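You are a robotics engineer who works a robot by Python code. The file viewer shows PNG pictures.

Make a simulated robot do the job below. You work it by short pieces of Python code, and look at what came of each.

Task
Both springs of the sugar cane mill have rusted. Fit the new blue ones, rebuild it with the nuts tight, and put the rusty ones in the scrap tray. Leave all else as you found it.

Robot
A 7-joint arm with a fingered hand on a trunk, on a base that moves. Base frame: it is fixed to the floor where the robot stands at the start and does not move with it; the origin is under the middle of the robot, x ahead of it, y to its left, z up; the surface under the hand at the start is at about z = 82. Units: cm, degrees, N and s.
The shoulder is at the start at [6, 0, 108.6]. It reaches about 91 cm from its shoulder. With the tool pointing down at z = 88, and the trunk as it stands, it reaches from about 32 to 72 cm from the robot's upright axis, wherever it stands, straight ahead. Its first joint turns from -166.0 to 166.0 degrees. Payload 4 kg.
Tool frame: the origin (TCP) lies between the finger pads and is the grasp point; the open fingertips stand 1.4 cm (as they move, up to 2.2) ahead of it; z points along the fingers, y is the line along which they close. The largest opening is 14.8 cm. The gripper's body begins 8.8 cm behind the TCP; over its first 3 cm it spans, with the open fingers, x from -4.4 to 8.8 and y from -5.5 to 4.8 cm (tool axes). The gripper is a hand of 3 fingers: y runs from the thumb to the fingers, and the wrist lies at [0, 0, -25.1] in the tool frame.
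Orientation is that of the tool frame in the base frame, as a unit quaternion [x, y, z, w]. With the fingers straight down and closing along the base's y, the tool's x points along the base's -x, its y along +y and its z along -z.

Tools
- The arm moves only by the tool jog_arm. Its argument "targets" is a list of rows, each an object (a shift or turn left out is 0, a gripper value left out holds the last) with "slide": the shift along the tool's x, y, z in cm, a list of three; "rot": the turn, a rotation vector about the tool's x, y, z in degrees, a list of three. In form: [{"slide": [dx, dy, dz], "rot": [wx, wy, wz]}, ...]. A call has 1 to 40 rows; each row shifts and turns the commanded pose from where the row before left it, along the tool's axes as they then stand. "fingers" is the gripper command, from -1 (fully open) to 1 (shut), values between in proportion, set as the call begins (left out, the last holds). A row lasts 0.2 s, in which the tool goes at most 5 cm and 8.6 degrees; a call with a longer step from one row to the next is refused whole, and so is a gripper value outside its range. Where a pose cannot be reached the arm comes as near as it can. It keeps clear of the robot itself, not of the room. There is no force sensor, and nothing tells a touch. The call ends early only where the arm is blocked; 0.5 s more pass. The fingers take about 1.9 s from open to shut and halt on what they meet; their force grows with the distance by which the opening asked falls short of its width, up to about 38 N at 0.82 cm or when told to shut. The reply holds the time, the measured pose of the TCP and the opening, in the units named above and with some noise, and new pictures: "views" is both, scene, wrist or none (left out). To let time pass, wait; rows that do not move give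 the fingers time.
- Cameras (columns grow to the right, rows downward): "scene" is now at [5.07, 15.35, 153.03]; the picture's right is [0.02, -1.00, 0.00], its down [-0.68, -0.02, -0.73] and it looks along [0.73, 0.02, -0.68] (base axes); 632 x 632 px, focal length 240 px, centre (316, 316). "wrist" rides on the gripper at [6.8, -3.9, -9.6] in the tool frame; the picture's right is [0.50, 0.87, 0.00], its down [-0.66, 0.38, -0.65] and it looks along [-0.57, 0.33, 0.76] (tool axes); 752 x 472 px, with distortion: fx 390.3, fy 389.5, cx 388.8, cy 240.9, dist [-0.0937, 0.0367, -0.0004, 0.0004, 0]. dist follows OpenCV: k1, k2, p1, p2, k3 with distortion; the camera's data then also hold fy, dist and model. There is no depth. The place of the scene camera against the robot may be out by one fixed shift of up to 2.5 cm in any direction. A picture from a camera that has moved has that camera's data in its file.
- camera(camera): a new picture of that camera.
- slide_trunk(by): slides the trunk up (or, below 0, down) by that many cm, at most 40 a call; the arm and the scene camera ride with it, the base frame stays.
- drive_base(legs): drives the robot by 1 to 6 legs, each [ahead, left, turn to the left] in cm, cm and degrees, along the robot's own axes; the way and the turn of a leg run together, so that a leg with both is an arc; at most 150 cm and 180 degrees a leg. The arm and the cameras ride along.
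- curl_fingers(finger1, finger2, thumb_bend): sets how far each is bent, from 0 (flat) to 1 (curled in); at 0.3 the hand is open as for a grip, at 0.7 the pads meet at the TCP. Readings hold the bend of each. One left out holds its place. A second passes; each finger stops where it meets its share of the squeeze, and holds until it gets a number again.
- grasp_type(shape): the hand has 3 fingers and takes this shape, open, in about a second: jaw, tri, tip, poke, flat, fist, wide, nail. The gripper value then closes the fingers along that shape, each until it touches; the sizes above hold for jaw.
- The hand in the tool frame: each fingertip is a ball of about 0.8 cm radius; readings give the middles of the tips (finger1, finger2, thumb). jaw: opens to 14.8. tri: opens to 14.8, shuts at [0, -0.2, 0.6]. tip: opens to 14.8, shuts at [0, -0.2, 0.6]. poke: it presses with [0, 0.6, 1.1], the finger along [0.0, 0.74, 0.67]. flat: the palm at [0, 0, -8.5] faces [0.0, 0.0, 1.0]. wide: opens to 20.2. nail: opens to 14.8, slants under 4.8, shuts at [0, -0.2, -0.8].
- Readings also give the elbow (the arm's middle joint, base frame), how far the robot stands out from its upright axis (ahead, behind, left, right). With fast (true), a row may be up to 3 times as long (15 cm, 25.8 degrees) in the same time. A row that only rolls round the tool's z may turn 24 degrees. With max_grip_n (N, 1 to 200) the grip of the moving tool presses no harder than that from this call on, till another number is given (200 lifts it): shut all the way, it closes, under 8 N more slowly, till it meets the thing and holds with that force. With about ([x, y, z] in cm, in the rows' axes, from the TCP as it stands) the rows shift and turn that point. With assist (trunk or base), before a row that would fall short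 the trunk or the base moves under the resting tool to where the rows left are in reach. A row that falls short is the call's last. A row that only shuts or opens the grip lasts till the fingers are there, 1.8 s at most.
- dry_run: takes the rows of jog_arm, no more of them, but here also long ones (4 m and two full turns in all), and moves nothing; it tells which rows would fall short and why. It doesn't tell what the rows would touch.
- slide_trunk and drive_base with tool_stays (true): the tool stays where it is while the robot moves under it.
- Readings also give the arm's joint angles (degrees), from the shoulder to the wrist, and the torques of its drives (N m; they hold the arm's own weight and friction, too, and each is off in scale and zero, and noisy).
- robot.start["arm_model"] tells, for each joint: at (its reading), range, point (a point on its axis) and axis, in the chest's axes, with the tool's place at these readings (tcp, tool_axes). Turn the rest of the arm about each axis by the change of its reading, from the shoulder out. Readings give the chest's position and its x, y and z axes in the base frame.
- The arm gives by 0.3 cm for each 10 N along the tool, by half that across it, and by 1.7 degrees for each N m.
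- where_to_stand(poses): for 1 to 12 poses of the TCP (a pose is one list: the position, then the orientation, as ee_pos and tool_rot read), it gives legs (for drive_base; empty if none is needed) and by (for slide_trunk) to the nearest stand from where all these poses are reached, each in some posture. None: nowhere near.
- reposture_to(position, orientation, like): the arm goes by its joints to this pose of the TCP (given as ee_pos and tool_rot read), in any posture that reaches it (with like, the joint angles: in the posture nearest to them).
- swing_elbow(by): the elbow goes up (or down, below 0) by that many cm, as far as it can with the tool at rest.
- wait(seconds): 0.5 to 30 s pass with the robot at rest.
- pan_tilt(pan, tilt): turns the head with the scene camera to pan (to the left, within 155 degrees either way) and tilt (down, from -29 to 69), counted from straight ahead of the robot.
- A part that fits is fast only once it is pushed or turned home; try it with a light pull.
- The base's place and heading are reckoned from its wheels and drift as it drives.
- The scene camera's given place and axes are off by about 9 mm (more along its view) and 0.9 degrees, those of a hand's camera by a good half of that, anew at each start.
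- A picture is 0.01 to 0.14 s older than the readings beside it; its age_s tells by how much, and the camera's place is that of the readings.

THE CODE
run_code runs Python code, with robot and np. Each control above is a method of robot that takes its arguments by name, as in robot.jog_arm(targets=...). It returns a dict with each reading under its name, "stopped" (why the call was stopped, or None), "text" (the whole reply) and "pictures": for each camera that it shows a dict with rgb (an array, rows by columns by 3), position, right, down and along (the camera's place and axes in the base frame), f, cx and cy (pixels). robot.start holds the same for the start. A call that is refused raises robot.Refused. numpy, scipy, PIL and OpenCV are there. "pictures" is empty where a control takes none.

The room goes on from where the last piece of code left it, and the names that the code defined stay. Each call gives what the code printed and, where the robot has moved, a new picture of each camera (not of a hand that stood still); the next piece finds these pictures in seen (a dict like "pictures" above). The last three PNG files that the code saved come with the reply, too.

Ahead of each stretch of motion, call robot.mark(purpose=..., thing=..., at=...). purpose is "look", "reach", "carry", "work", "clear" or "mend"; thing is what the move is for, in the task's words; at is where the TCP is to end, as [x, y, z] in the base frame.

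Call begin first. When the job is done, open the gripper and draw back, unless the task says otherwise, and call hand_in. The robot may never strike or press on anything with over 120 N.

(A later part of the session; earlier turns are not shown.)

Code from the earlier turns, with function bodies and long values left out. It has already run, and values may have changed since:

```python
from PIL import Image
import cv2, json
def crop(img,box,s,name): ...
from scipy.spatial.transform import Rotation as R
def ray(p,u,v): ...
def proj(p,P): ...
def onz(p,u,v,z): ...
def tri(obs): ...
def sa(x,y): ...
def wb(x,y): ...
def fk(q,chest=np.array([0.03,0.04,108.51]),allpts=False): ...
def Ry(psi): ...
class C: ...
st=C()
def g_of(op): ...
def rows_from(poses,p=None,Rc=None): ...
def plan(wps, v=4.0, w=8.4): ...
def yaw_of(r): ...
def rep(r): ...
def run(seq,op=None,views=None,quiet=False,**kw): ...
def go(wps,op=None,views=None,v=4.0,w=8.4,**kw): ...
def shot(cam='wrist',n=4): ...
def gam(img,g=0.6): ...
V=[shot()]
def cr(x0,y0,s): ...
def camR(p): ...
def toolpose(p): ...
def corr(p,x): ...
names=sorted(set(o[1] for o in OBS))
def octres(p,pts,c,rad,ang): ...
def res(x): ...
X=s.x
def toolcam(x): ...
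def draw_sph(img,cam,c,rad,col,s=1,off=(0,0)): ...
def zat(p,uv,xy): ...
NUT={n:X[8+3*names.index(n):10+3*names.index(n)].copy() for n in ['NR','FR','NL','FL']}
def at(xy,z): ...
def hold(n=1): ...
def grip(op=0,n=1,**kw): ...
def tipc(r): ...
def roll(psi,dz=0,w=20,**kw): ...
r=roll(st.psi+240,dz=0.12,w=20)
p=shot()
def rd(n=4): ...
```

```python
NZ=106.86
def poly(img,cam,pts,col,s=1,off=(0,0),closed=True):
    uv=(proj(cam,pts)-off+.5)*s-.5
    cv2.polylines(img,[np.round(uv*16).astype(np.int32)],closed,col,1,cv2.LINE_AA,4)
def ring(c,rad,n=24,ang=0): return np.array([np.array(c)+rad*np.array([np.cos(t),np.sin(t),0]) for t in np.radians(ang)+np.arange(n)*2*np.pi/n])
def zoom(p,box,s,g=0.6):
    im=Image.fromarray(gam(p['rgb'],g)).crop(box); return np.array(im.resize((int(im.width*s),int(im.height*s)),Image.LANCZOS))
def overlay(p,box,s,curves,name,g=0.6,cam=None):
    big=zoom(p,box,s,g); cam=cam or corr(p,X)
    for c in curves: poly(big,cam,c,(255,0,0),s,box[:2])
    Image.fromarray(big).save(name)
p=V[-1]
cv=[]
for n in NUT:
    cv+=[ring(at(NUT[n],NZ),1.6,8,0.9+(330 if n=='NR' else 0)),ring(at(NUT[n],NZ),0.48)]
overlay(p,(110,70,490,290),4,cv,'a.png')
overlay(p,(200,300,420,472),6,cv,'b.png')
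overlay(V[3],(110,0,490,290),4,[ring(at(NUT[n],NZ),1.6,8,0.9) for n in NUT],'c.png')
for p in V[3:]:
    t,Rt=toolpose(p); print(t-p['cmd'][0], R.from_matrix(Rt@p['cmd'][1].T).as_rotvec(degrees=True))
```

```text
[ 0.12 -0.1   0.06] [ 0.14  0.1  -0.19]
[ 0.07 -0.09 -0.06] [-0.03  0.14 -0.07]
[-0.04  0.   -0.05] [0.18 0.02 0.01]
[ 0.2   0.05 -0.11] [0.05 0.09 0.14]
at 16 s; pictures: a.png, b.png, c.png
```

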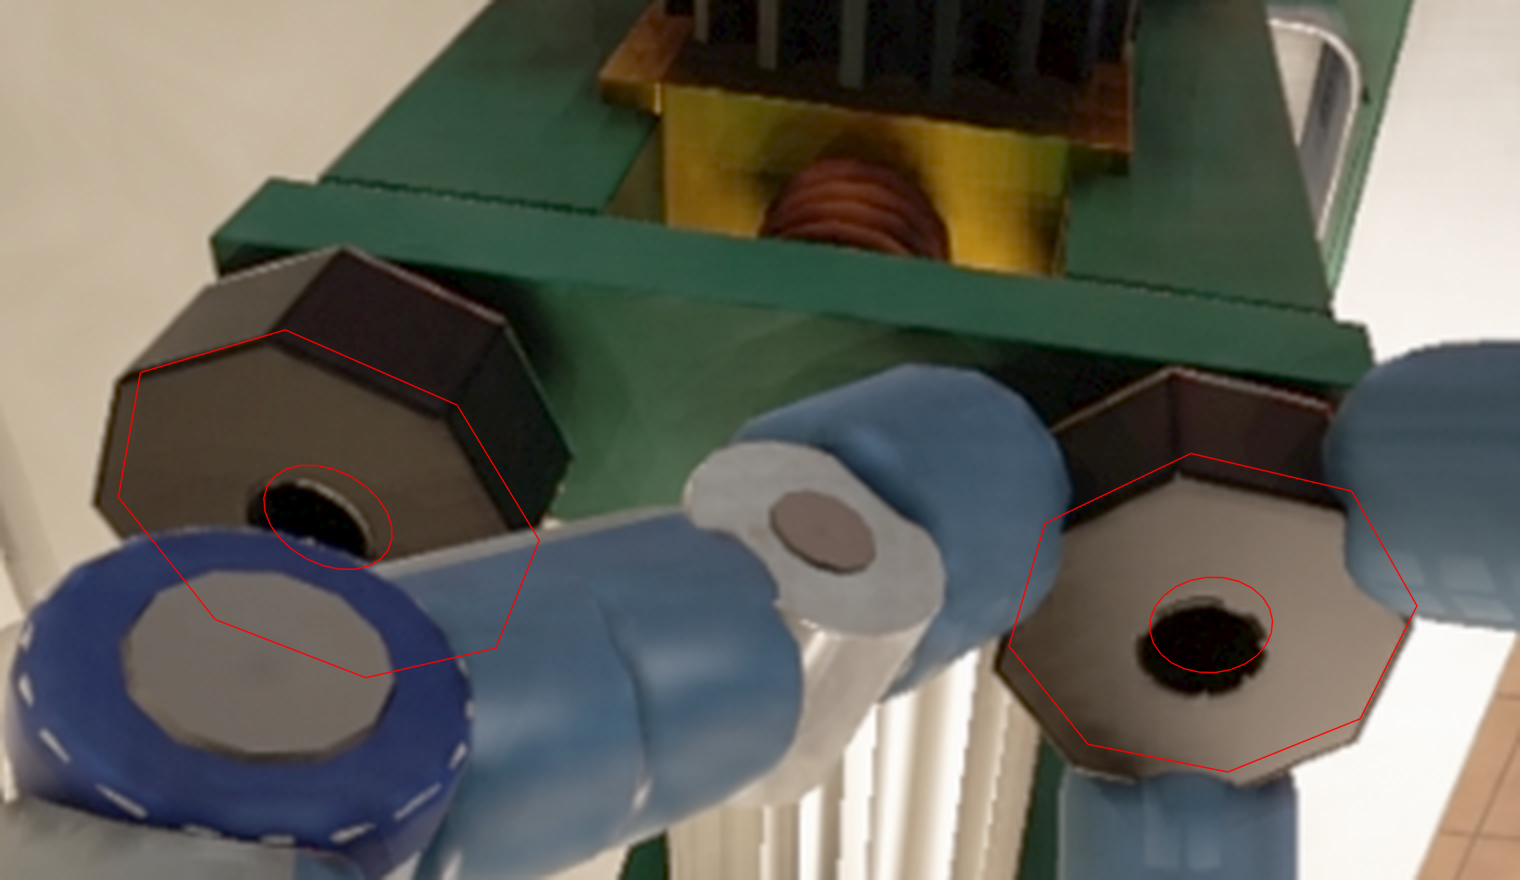

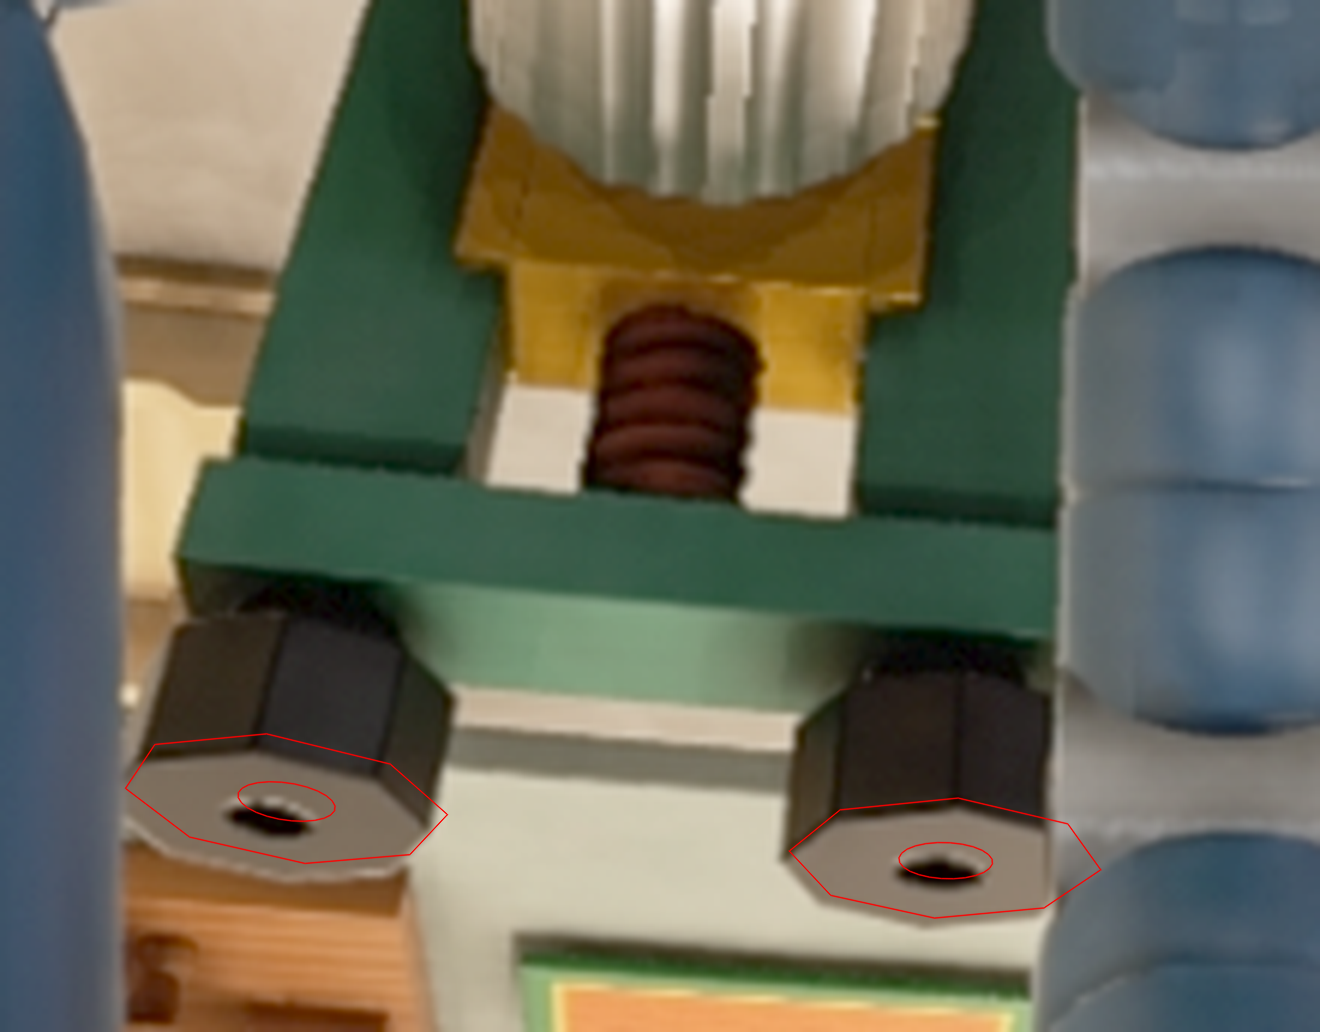

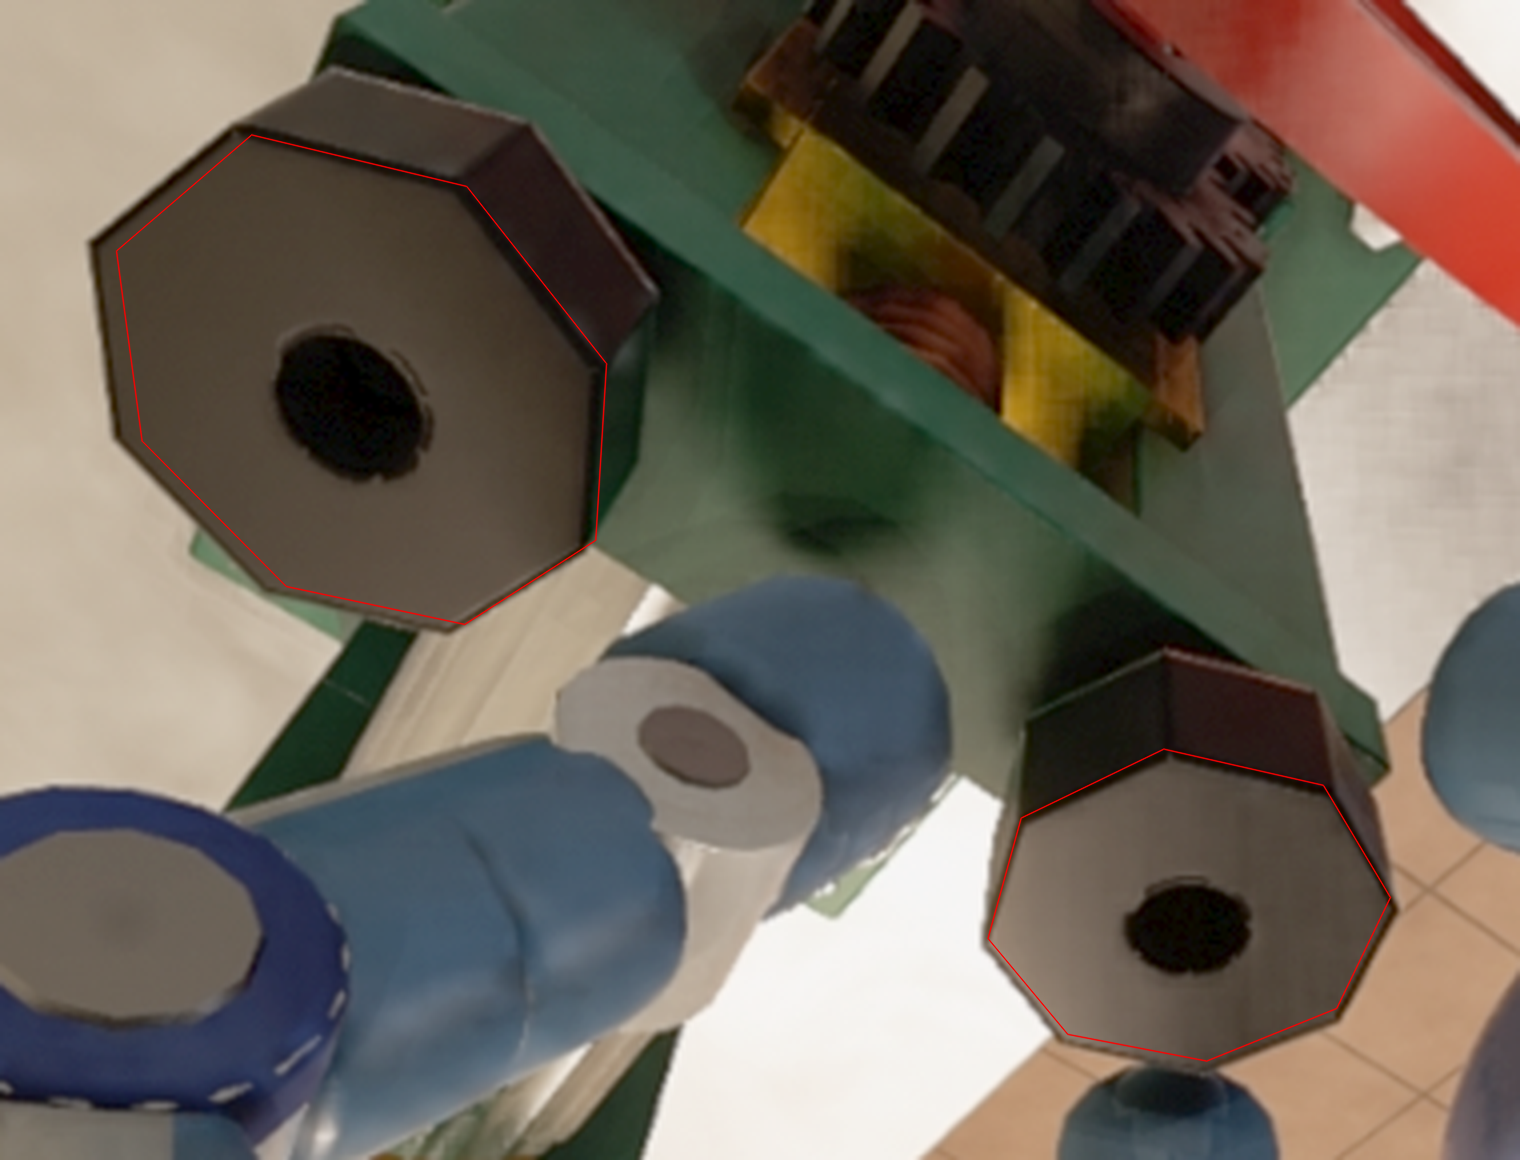

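```python
r=go([(st.p+[0,0,0.3],None)])
p=shot(); V.append(p)
overlay(p,(110,70,490,290),4,cv,'a.png')
def flow(p,q,pts,win=21):
    a=cv2.cvtColor(gam(p['rgb']),cv2.COLOR_RGB2GRAY); b=cv2.cvtColor(gam(q['rgb']),cv2.COLOR_RGB2GRAY)
    pts=np.array(pts,np.float32).reshape(-1,1,2)
    n,s_,e=cv2.calcOpticalFlowPyrLK(a,b,pts,None,winSize=(win,win),maxLevel=2)
    return (n-pts).reshape(-1,2)
print(flow(V[-2],V[-1],[(410,232),(405,166),(180,156),(165,130),(245,436),(357,445),(313,202),(525,175)]))
```

```text
t 16.8 ee [42.99, -1.82, 106.84] err [ 0.17  0.06 -0.43] rot err [0.13 0.22 0.16] psi 68.4 open 2.81 stop None
   q [-10.8, 4.0, -14.3, 110.2, 1.2, 66.0, -162.5] tau [1.25, -11.73, -1.28, -8.58, -0.67, 0.41, 0.0] chest [-0.03, 0.1, 108.48]
   tips [[1.81, 1.06, 0.49], [-1.57, 1.05, 0.54], [0.07, -1.9, 0.37]]
[[ 0.08 -0.16]
 [ 0.05 -0.17]
 [ 0.43 -0.16]
 [ 0.25 -0.14]
 [ 0.07 -0.35]
 [-0.09 -0.41]
 [-0.    0.1 ]
 [ 0.23  0.6 ]]
at 17 s; pictures: scene, wrist, a.png
```

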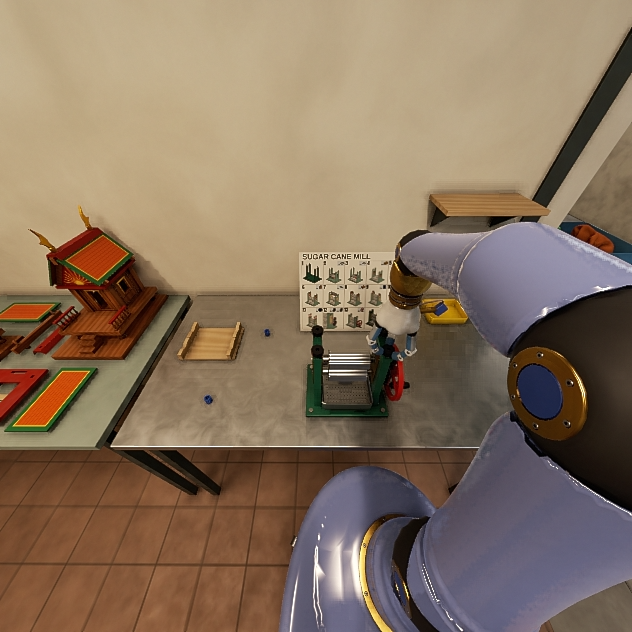

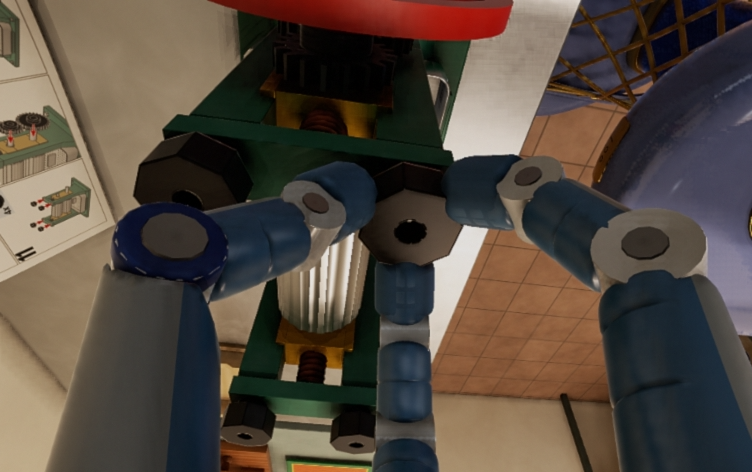

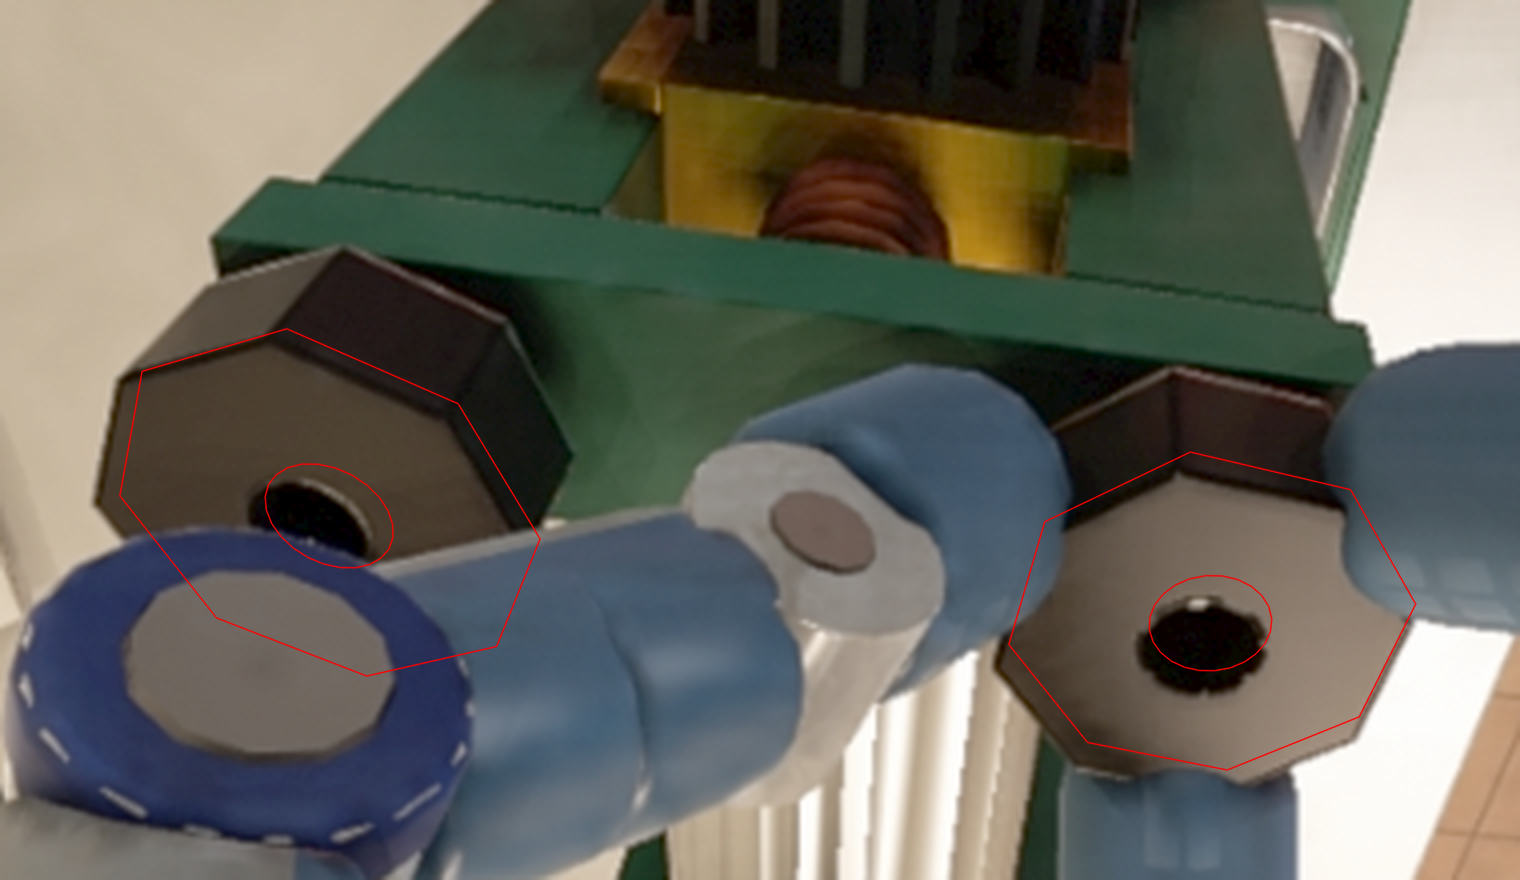

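```python
def rollseq(p,psi0,psi1,dz=0,w=23.6):
    n=int(np.ceil(abs(psi1-psi0)/w-1e-9))
    return [(p+np.array([0,0,dz*i/n]),psi0+(psi1-psi0)*i/n) for i in range(1,n+1)]
def rewind(psi,p1=None,op=4.1,quiet=True):
    # open, then roll back
    p1=st.p.copy() if p1 is None else np.array(p1,float)
    seq=hold(1)
    if np.linalg.norm(p1-st.p)>1e-6: seq+=[(p1,st.psi)]
    seq+=rollseq(p1,st.psi,psi)
    return run(seq,op=op,quiet=quiet)
def stroke(psi,lift=0,quiet=False,**kw):
    seq=hold(1); p1=st.p+np.array([0,0,lift])
    if lift: seq+=[(p1,st.psi)]
    seq+=rollseq(p1,st.psi,psi)
    return run(seq,op=0,quiet=quiet,**kw)
r=rewind(-261.6,at(NUT['NR'],106.85),quiet=False)
p=shot(); V.append(p)
overlay(p,(110,0,490,290),4,[ring(at(NUT[n],NZ),1.6,8,0.9+(330 if n=='NR' else 0)) for n in NUT],'a.png')
print(flow(V[3],V[-1],[(407,232),(197,100),(132,60),(215,157),(273,72)]))
r=stroke(68.4,lift=0.25)
p=shot(); V.append(p)
overlay(p,(110,70,490,290),4,cv,'b.png')
print(flow(V[-3],V[-1],[(410,232),(405,166),(180,156),(165,130),(245,436),(357,445),(313,202),(525,175)]))
```

```text
t 21.3 ee [42.76, -1.88, 106.88] err [-0.06  0.    0.03] rot err [ 0.    0.   -0.21] psi -261.6 open 4.18 stop None
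   q [-26.9, 4.5, -31.6, 110.4, 2.7, 65.8, 166.2] tau [0.03, -6.92, -0.12, -6.13, -0.04, -0.01, -0.01] chest [-0.06, -0.11, 108.56]
   tips [[2.55, 1.41, 0.6], [-2.46, 1.4, 0.63], [-0.03, -2.75, 0.57]]
[[-1.85  4.35]
 [-2.88  3.63]
 [-2.44  3.73]
 [-1.52  2.84]
 [-4.27  1.4 ]]
t 25.8 ee [42.77, -1.93, 106.9] err [-0.05 -0.05 -0.2 ] rot err [0.13 0.22 0.09] psi 68.4 open 2.71 stop None
   q [-8.8, 4.0, -12.4, 110.4, 1.0, 66.0, -162.5] tau [-1.45, -11.43, 1.43, -8.17, 0.89, -0.04, -0.03] chest [-0.02, -0.14, 108.55]
   tips [[1.62, 1.04, 0.44], [-1.82, 0.85, 0.57], [-0.02, -1.94, 0.52]]
[[-3.07  7.39]
 [ 7.14  8.35]
 [-2.14  7.54]
 [-1.5   6.77]
 [-0.38  1.74]
 [-1.1   1.47]
 [ 1.33 -0.69]
 [-4.31  4.07]]
at 26 s; pictures: scene, wrist, a.png, b.png
```

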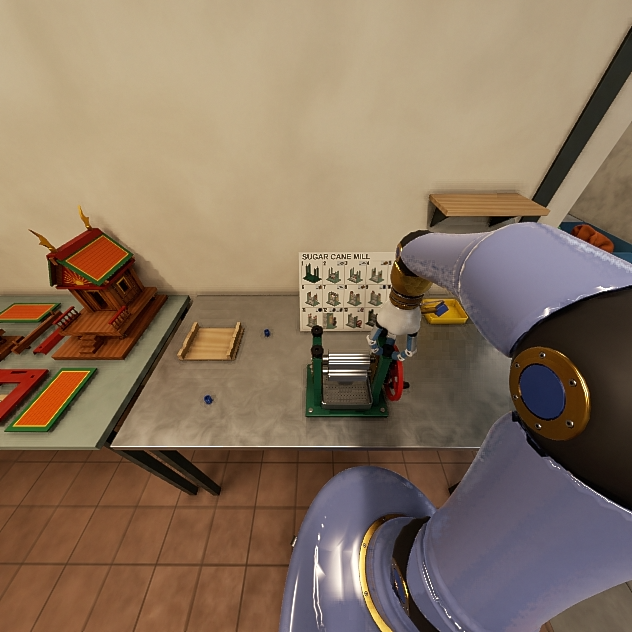

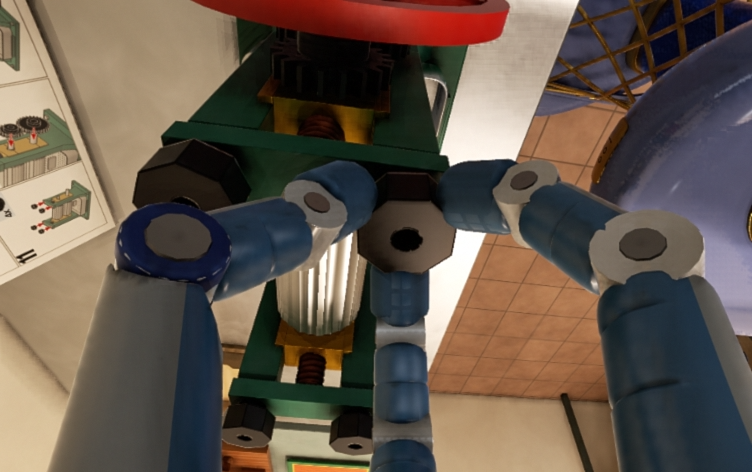

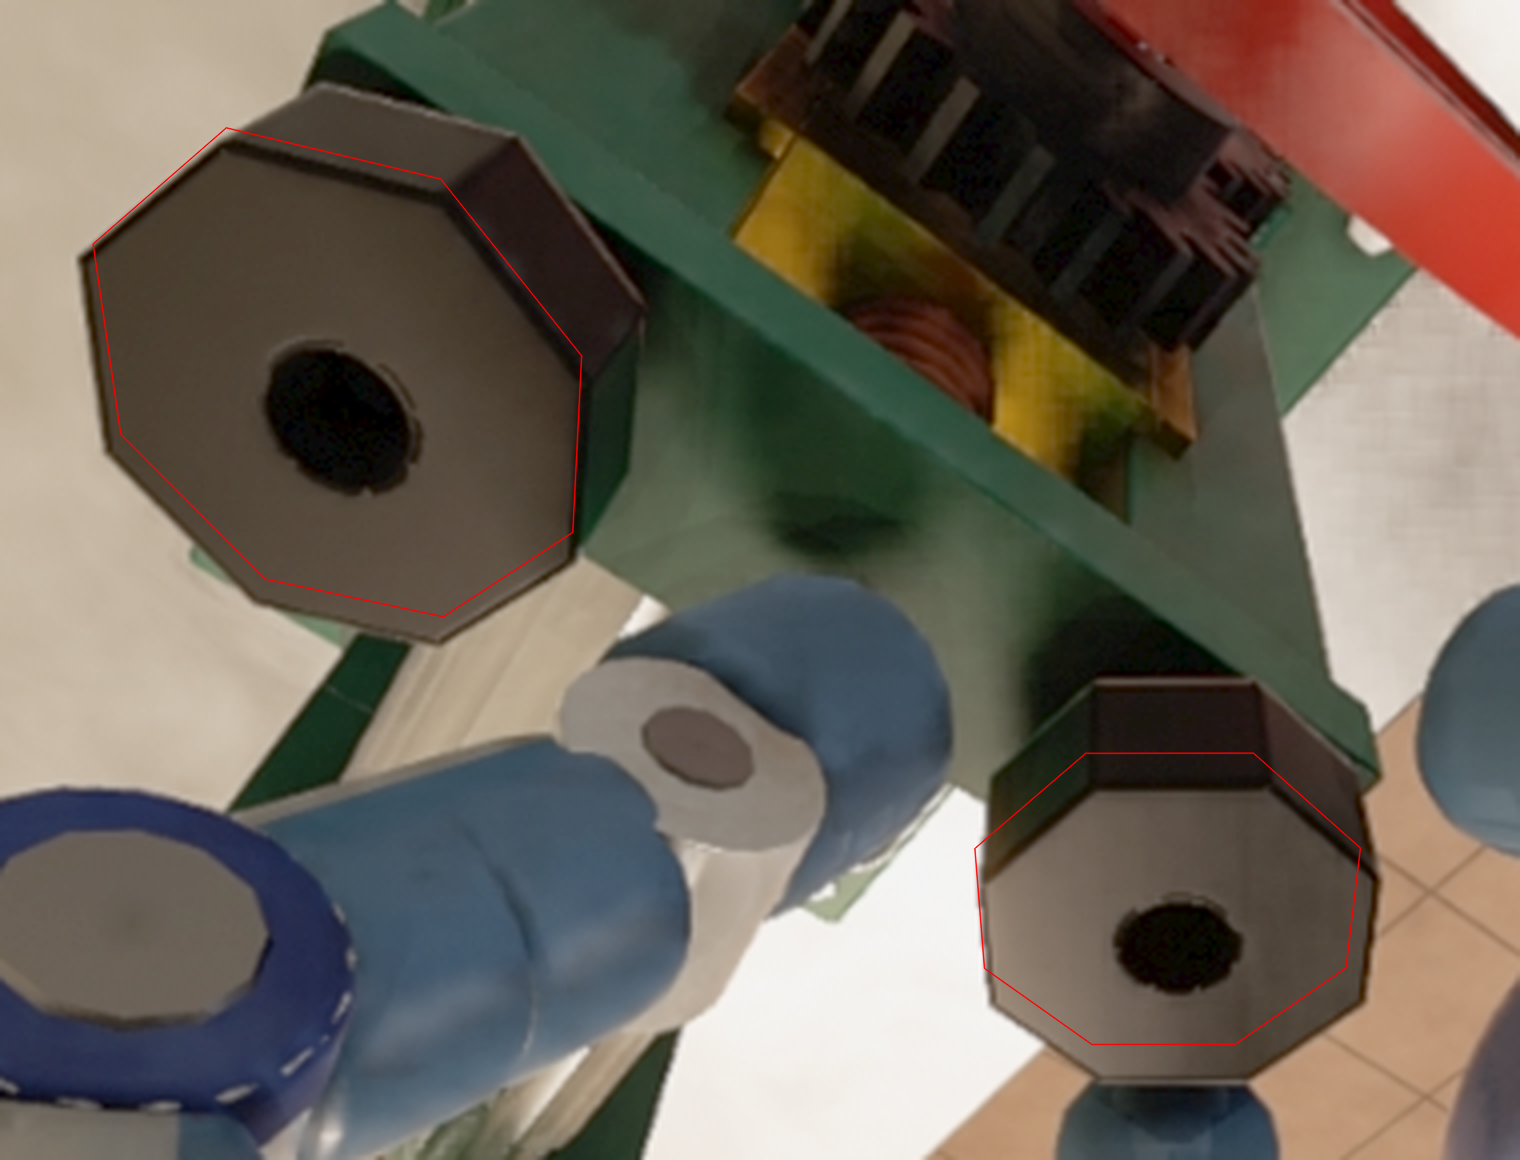

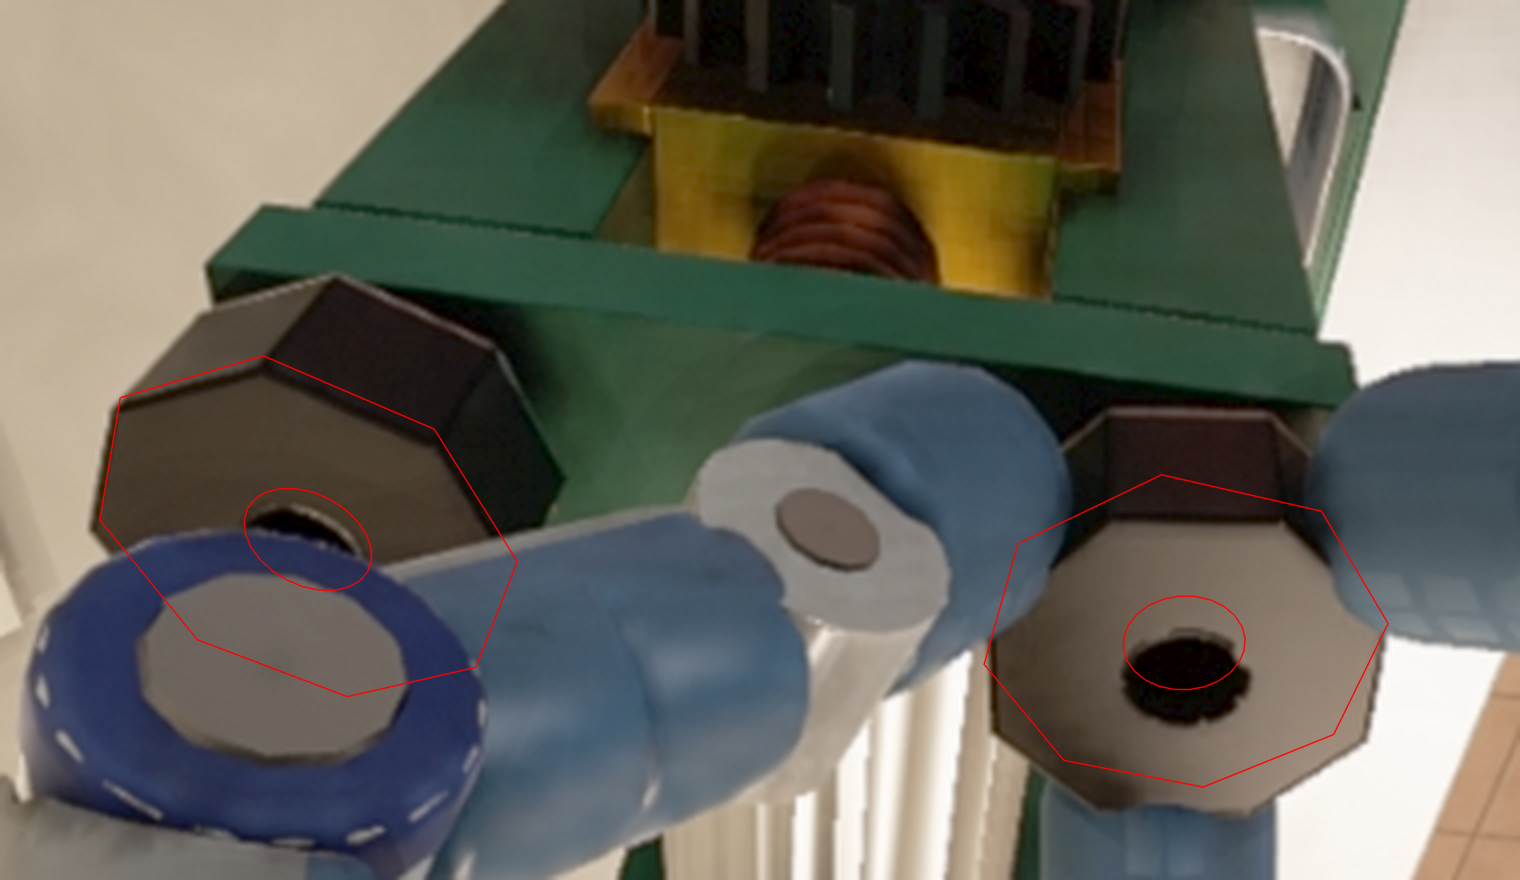

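```python
k=2
for i in range(3):
    r=rewind(-261.6,at(NUT['NR'],106.85+0.115*k))
    r=stroke(68.4,lift=0.25); k+=1
    p=shot(n=2); V.append(p)
    tau=r['joint torques']
    if tau[3]>-7.2 and tau[1]>-10: print('maybe free'); break
print(k)
overlay(p,(110,70,490,290),4,cv,'b.png')
```

```text
t 34.8 ee [42.85, -1.8, 107.19] err [ 0.03  0.08 -0.14] rot err [ 0.09  0.06 -0.16] psi 68.4 open 2.67 stop None
   q [-8.9, 3.7, -12.4, 110.2, 1.0, 66.2, -162.1] tau [0.28, -10.48, -0.08, -8.25, 0.09, -0.39, 0.0] chest [-0.06, -0.09, 108.56]
   tips [[1.67, 1.05, 0.56], [-1.51, 0.99, 0.44], [0.0, -1.92, 0.48]]
t 43.7 ee [43.01, -1.72, 107.26] err [ 0.19  0.16 -0.18] rot err [-0.19  0.28 -0.  ] psi 68.4 open 2.86 stop None
   q [-10.2, 3.9, -13.5, 109.9, 0.8, 66.6, -162.1] tau [0.21, -11.42, -0.68, -7.76, -0.31, 0.28, 0.0] chest [-0.01, -0.07, 108.58]
   tips [[1.83, 0.99, 0.55], [-1.66, 0.92, 0.43], [-0.01, -1.92, 0.39]]
t 52.9 ee [42.82, -1.9, 107.44] err [ 0.   -0.02 -0.12] rot err [-0.22  0.13  0.41] psi 68.4 open 2.63 stop None
   q [-10.3, 3.7, -13.7, 109.7, 0.8, 66.8, -162.5] tau [-0.75, -8.41, 0.75, -4.94, 0.51, 0.5, 0.0] chest [-0.04, -0.11, 108.59]
   tips [[1.67, 0.91, 0.41], [-1.67, 1.02, 0.54], [0.04, -1.82, 0.56]]
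maybe free
5
at 53 s; pictures: scene, wrist, b.png
```

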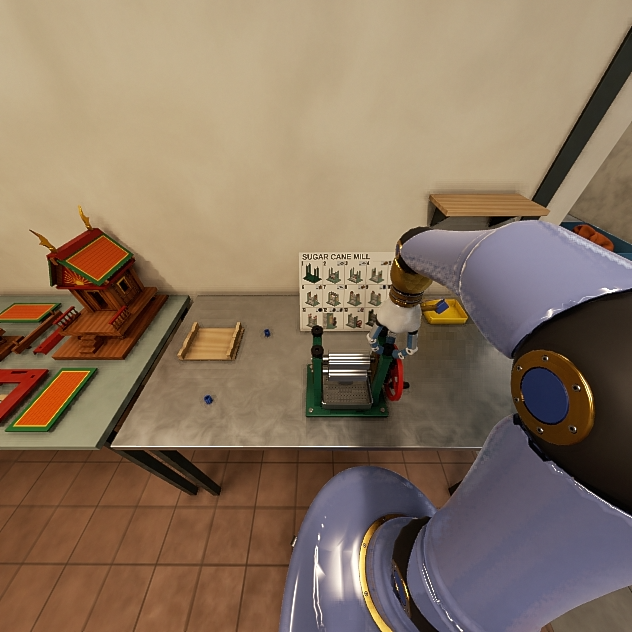

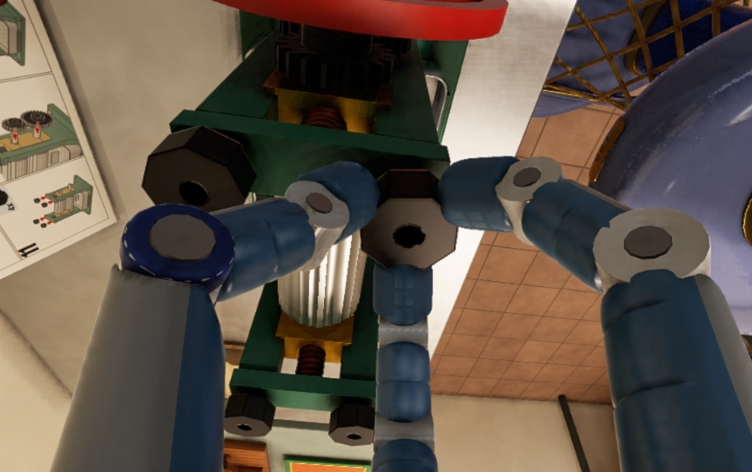

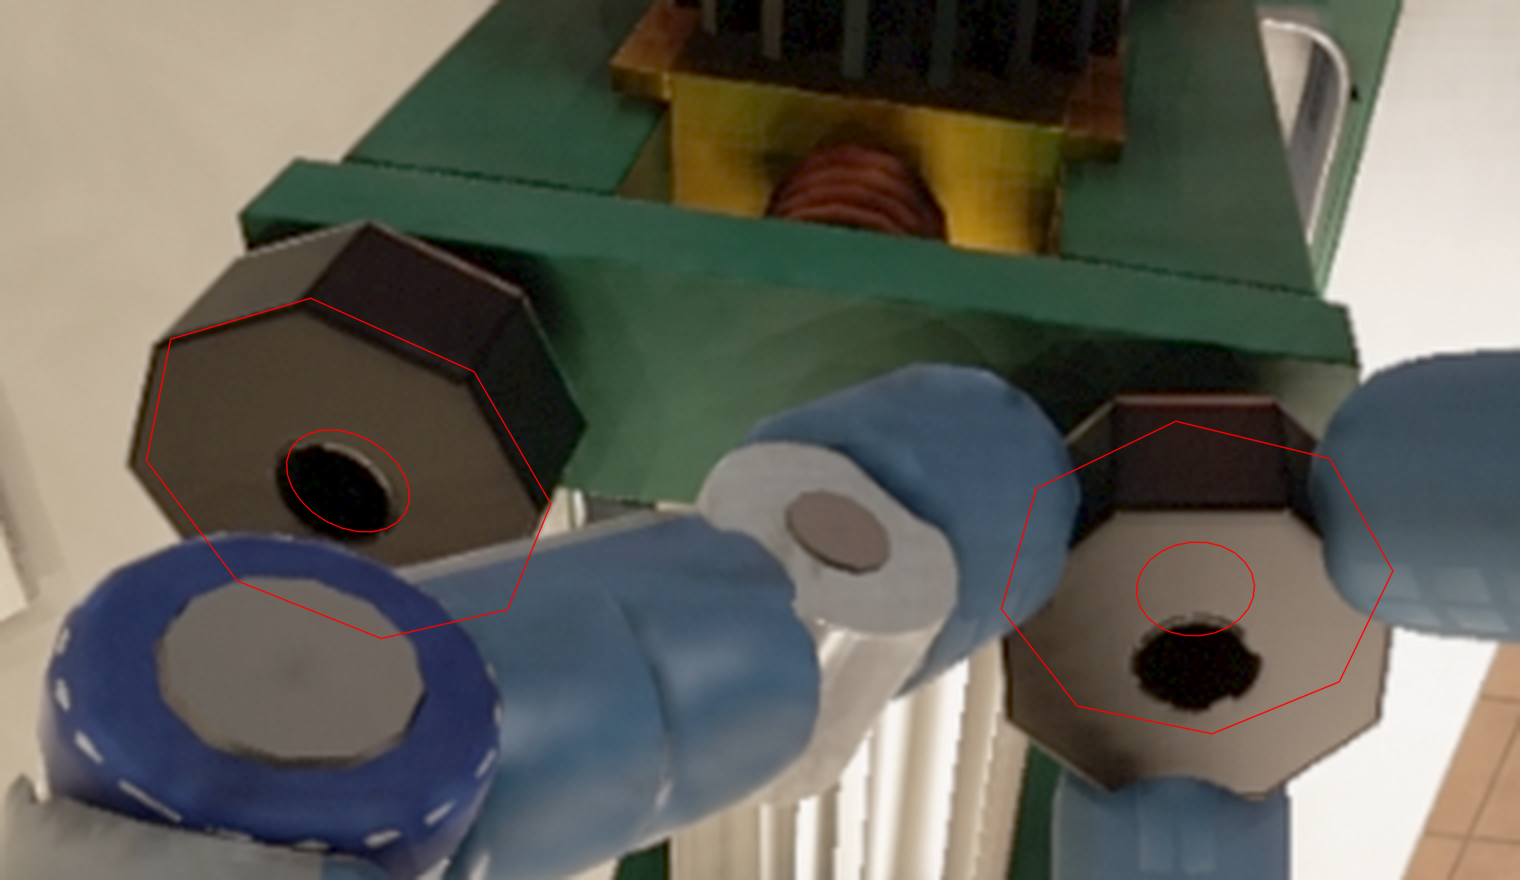

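```python
robot.mark(purpose='carry',thing='near right nut',at=[38,-20,83.5])
r=go([(st.p+[0,0,0.4],None)])
p=shot(n=2); V.append(p)
print(flow(V[-2],V[-1],[(409,236),(405,170),(195,190),(172,125),(245,426),(353,436)]))
```

```text
t 53.4 ee [42.77, -1.9, 107.85] err [-0.05 -0.02 -0.11] rot err [-0.16  0.03  0.41] psi 68.4 open 2.62 stop None
   q [-10.3, 3.4, -13.7, 109.3, 0.7, 67.4, -162.5] tau [-0.04, -8.84, -0.05, -5.91, 0.21, 0.75, 0.03] chest [-0.03, -0.09, 108.58]
   tips [[1.71, 0.94, 0.39], [-1.79, 0.97, 0.51], [0.04, -1.82, 0.56]]
[[-0.22  0.29]
 [-4.99  0.39]
 [ 3.92 -5.71]
 [ 4.47 -4.14]
 [ 1.32 -5.74]
 [ 0.21 -5.67]]
at 53 s; pictures: scene, wrist
```

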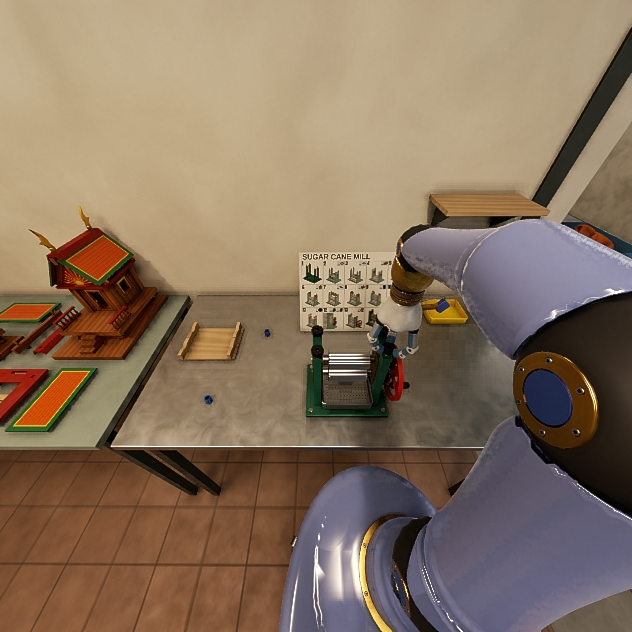

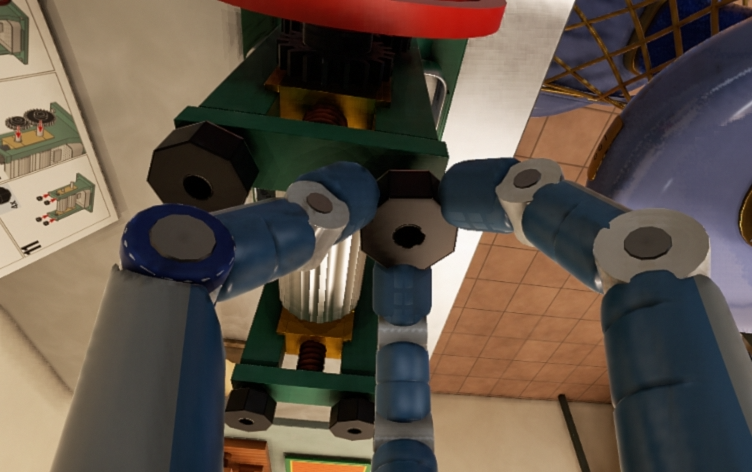

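```python
def smooth(pts,rc=4.0):
    pts=[np.array(q,float) for q in pts]; out=[pts[0]]
    for i in range(1,len(pts)-1):
        a,b,c=pts[i-1],pts[i],pts[i+1]
        la=np.linalg.norm(b-a); lc=np.linalg.norm(c-b)
        ra=min(rc,la*0.5); rb=min(rc,lc*0.5)
        s0=b+(a-b)/la*ra; s1=b+(c-b)/lc*rb
        for t in np.linspace(0,1,12): out.append((1-t)**2*s0+2*t*(1-t)*b+t*t*s1)
    out.append(pts[-1]); return np.array(out)
def flyseq(pts,psi=None,v=4.5,v0=1.2,v1=0.8,acc=1.0,rc=4.0,skip=(0,0),w=17):
    P=smooth([st.p]+list(pts),rc); d=np.r_[0,np.cumsum(np.linalg.norm(np.diff(P,axis=0),axis=1))]; L=d[-1]
    psi=st.psi if psi is None else psi
    while True:
        ss=np.linspace(0,L,400); vv=np.minimum(v,np.minimum(np.sqrt(v0**2+2*acc*ss),np.sqrt(v1**2+2*acc*(L-ss))))
        T=np.r_[0,np.cumsum(np.diff(ss)/(0.5*(vv[1:]+vv[:-1])))]; n=max(1,int(np.ceil(T[-1])))
        sr=np.interp(np.arange(1,n+1)/n*T[-1],T,ss)
        t0=np.interp(skip[0],ss,T); t1=np.interp(L-skip[1],ss,T)
        f=np.clip((np.arange(1,n+1)/n*T[-1]-t0)/max(t1-t0,1e-6),0,1)
        ps=st.psi+(psi-st.psi)*f
        if np.abs(np.diff(np.r_[st.psi,ps])).max()<=w: break
        v*=0.92
    return [(np.array([np.interp(s_,d,P[:,j]) for j in range(3)]),q) for s_,q in zip(sr,ps)]
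def fly(pts,psi=None,op=None,pre=0,dry=False,runkw={},**kw):
    seq=hold(pre)+flyseq(pts,psi,**kw)
    if dry:
        print(robot.dry_run(targets=rows_from([(q,Ry(ps)) for q,ps in seq[:40]]))['text']); return
    dp=np.abs(np.diff(np.r_[st.psi,[s_[1] for s_ in seq]])).max()
    k=dict(runkw)
    if dp>8.55: k['fast']=True
    return run(seq,op=op,**k)
TC=toolcam(X)
def ontool(uv,zt):
    o,d=ray(TC,*uv); return o+d*(zt-o[2])/d[2]
print('nut top in the hand',zat(TC,(409,236),(0,0)))
PARK={'NR':np.array([41.,-23.]),'FR':np.array([49.,-23.])}
robot.mark(purpose='carry',thing='near right nut',at=[41,-23,83.4])
pts=[at(NUT['NR'],112),at([41,-22],108),at(PARK['NR'],84.6)]
fly(pts,-90,skip=(3,3),dry=True)
r=fly(pts,-90,skip=(3,3))
p=shot(n=2); V.append(p)
```

```text
nut top in the hand [ 0.05  0.07 -0.47]
every row is in reach
fingertips at the last pose, as now bent (base frame): [[41.9, -21.3, 84.2], [41.9, -24.8, 84.1], [39.1, -23.0, 84.1]]
t 56.4 ee [40.99, -22.97, 84.58] err [-0.01  0.03 -0.02] rot err [-0.08 -0.08 -0.16] psi -90.0 open 2.16 stop None
   q [2.5, 39.1, -38.3, 114.6, 38.2, 39.3, -65.1] tau [0.08, -13.05, -3.06, -3.71, 0.01, -0.05, -0.04] chest [-0.06, -0.08, 108.51]
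   tips [[1.77, -1.56, -0.35], [0.48, 2.31, -0.21], [-0.05, -1.13, 0.14]]
at 56 s; pictures: scene, wrist
```

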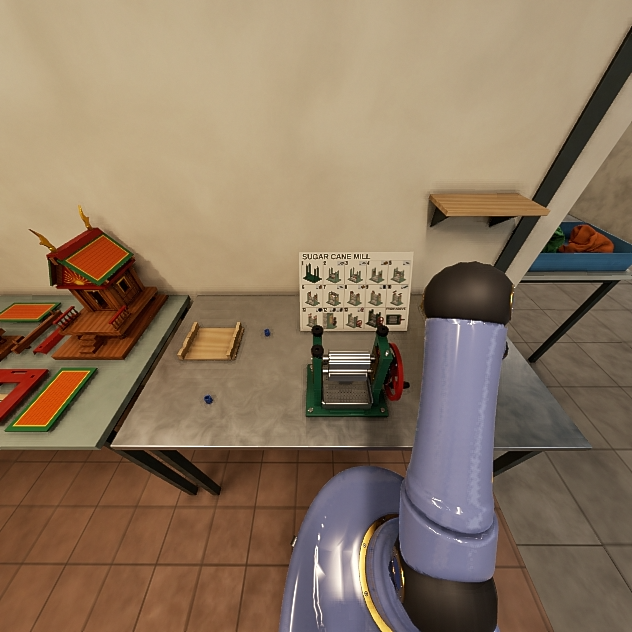

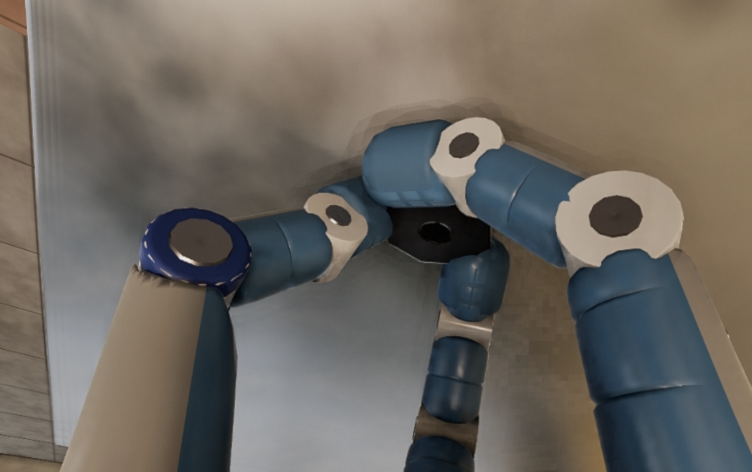

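```python
Image.fromarray(zoom(V[-1],(300,100,560,340),5,0.5)).save('a.png')
print(st.last['text'])
```

```text
time_s: 56.4
ee_pos: [40.99, -22.97, 84.58]
tool_rot: [0.708, 0.706, 0.0, 0.001]
opening: 2.16
shape: jaw
bend: [0.72, 0.72, 0.65]
fingertips: [[1.77, -1.56, -0.35], [0.48, 2.31, -0.21], [-0.05, -1.13, 0.14]]
joint angles: [2.5, 39.1, -38.3, 114.6, 38.2, 39.3, -65.1]
joint torques: [0.08, -13.05, -3.06, -3.71, 0.01, -0.05, -0.04]
elbow: [29.32, -3.22, 132.83]
joints allow a turn about the tool's z of: [260.0, -190.0]
trunk travel left (down, up): [-52.1, 6.9]
robot x, y, heading: [0.03, 0.19, -0.1]
stands out: [46.1, 28.5, 33.1, 28.6]
chest position: [-0.06, -0.08, 108.51]
chest axes: [[1.0, 0.0, -0.0001], [0.0, 1.0, -0.0001], [0.0001, 0.0001, 1.0]]
head pan, tilt: [1.3, 42.8]
at 56 s; pictures: a.png
```

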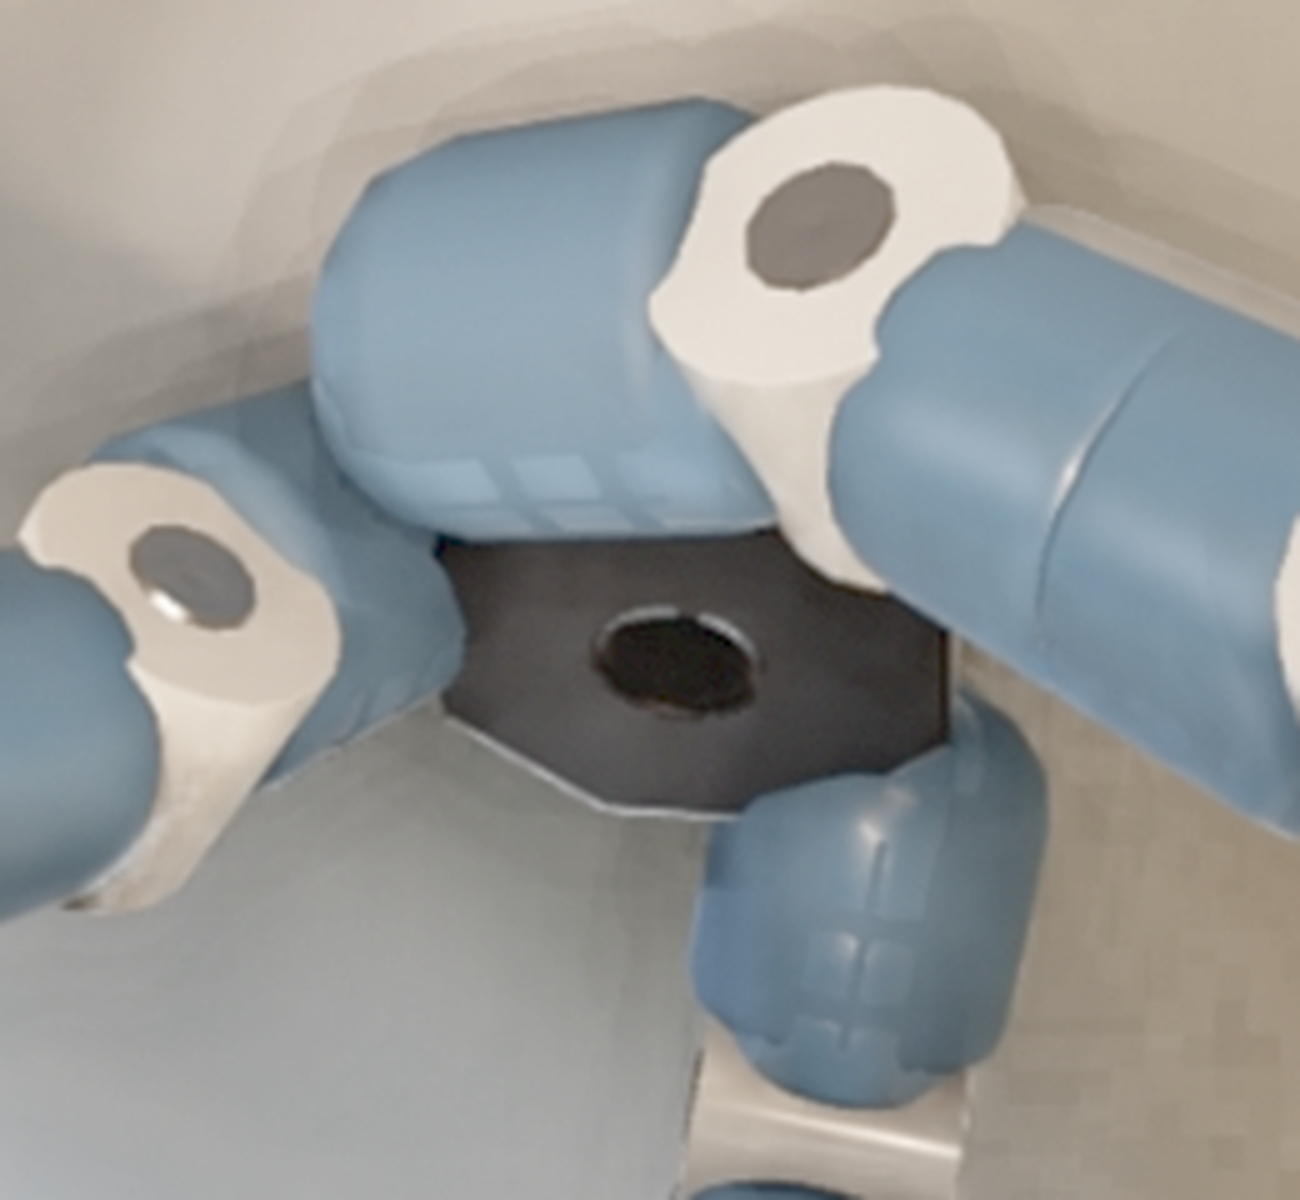

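```python
r=go([(at(PARK['NR'],83.3),None,0.6)])
r=run(hold(3),op=0,max_grip_n=5)
p=shot(n=2); V.append(p)
Image.fromarray(zoom(V[-1],(300,100,560,340),4,0.5)).save('a.png')
```

```text
t 57.5 ee [41.02, -22.97, 83.49] err [0.02 0.03 0.19] rot err [ 0.   -0.16 -0.16] psi -90.0 open 2.1 stop None
   q [3.7, 40.2, -36.8, 114.6, 39.4, 37.9, -66.1] tau [0.27, -10.49, -1.75, -2.64, 0.12, -0.01, -0.05] chest [-0.09, -0.08, 108.52]
   tips [[1.87, -1.36, -0.26], [0.35, 2.25, -0.28], [0.01, -1.14, 0.32]]
t 58.6 ee [41.07, -23.13, 83.44] err [ 0.07 -0.13  0.14] rot err [-0.08 -0.24 -0.16] psi -90.0 open 2.52 stop None
   q [3.8, 40.2, -36.8, 114.7, 39.4, 37.8, -66.2] tau [0.21, -10.58, -1.7, -2.33, 0.08, 0.21, -0.02] chest [0.05, -0.05, 108.58]
   tips [[1.63, 1.29, 0.5], [-2.17, 0.1, 0.39], [0.02, -1.35, 0.31]]
at 59 s; pictures: scene, wrist, a.png
```

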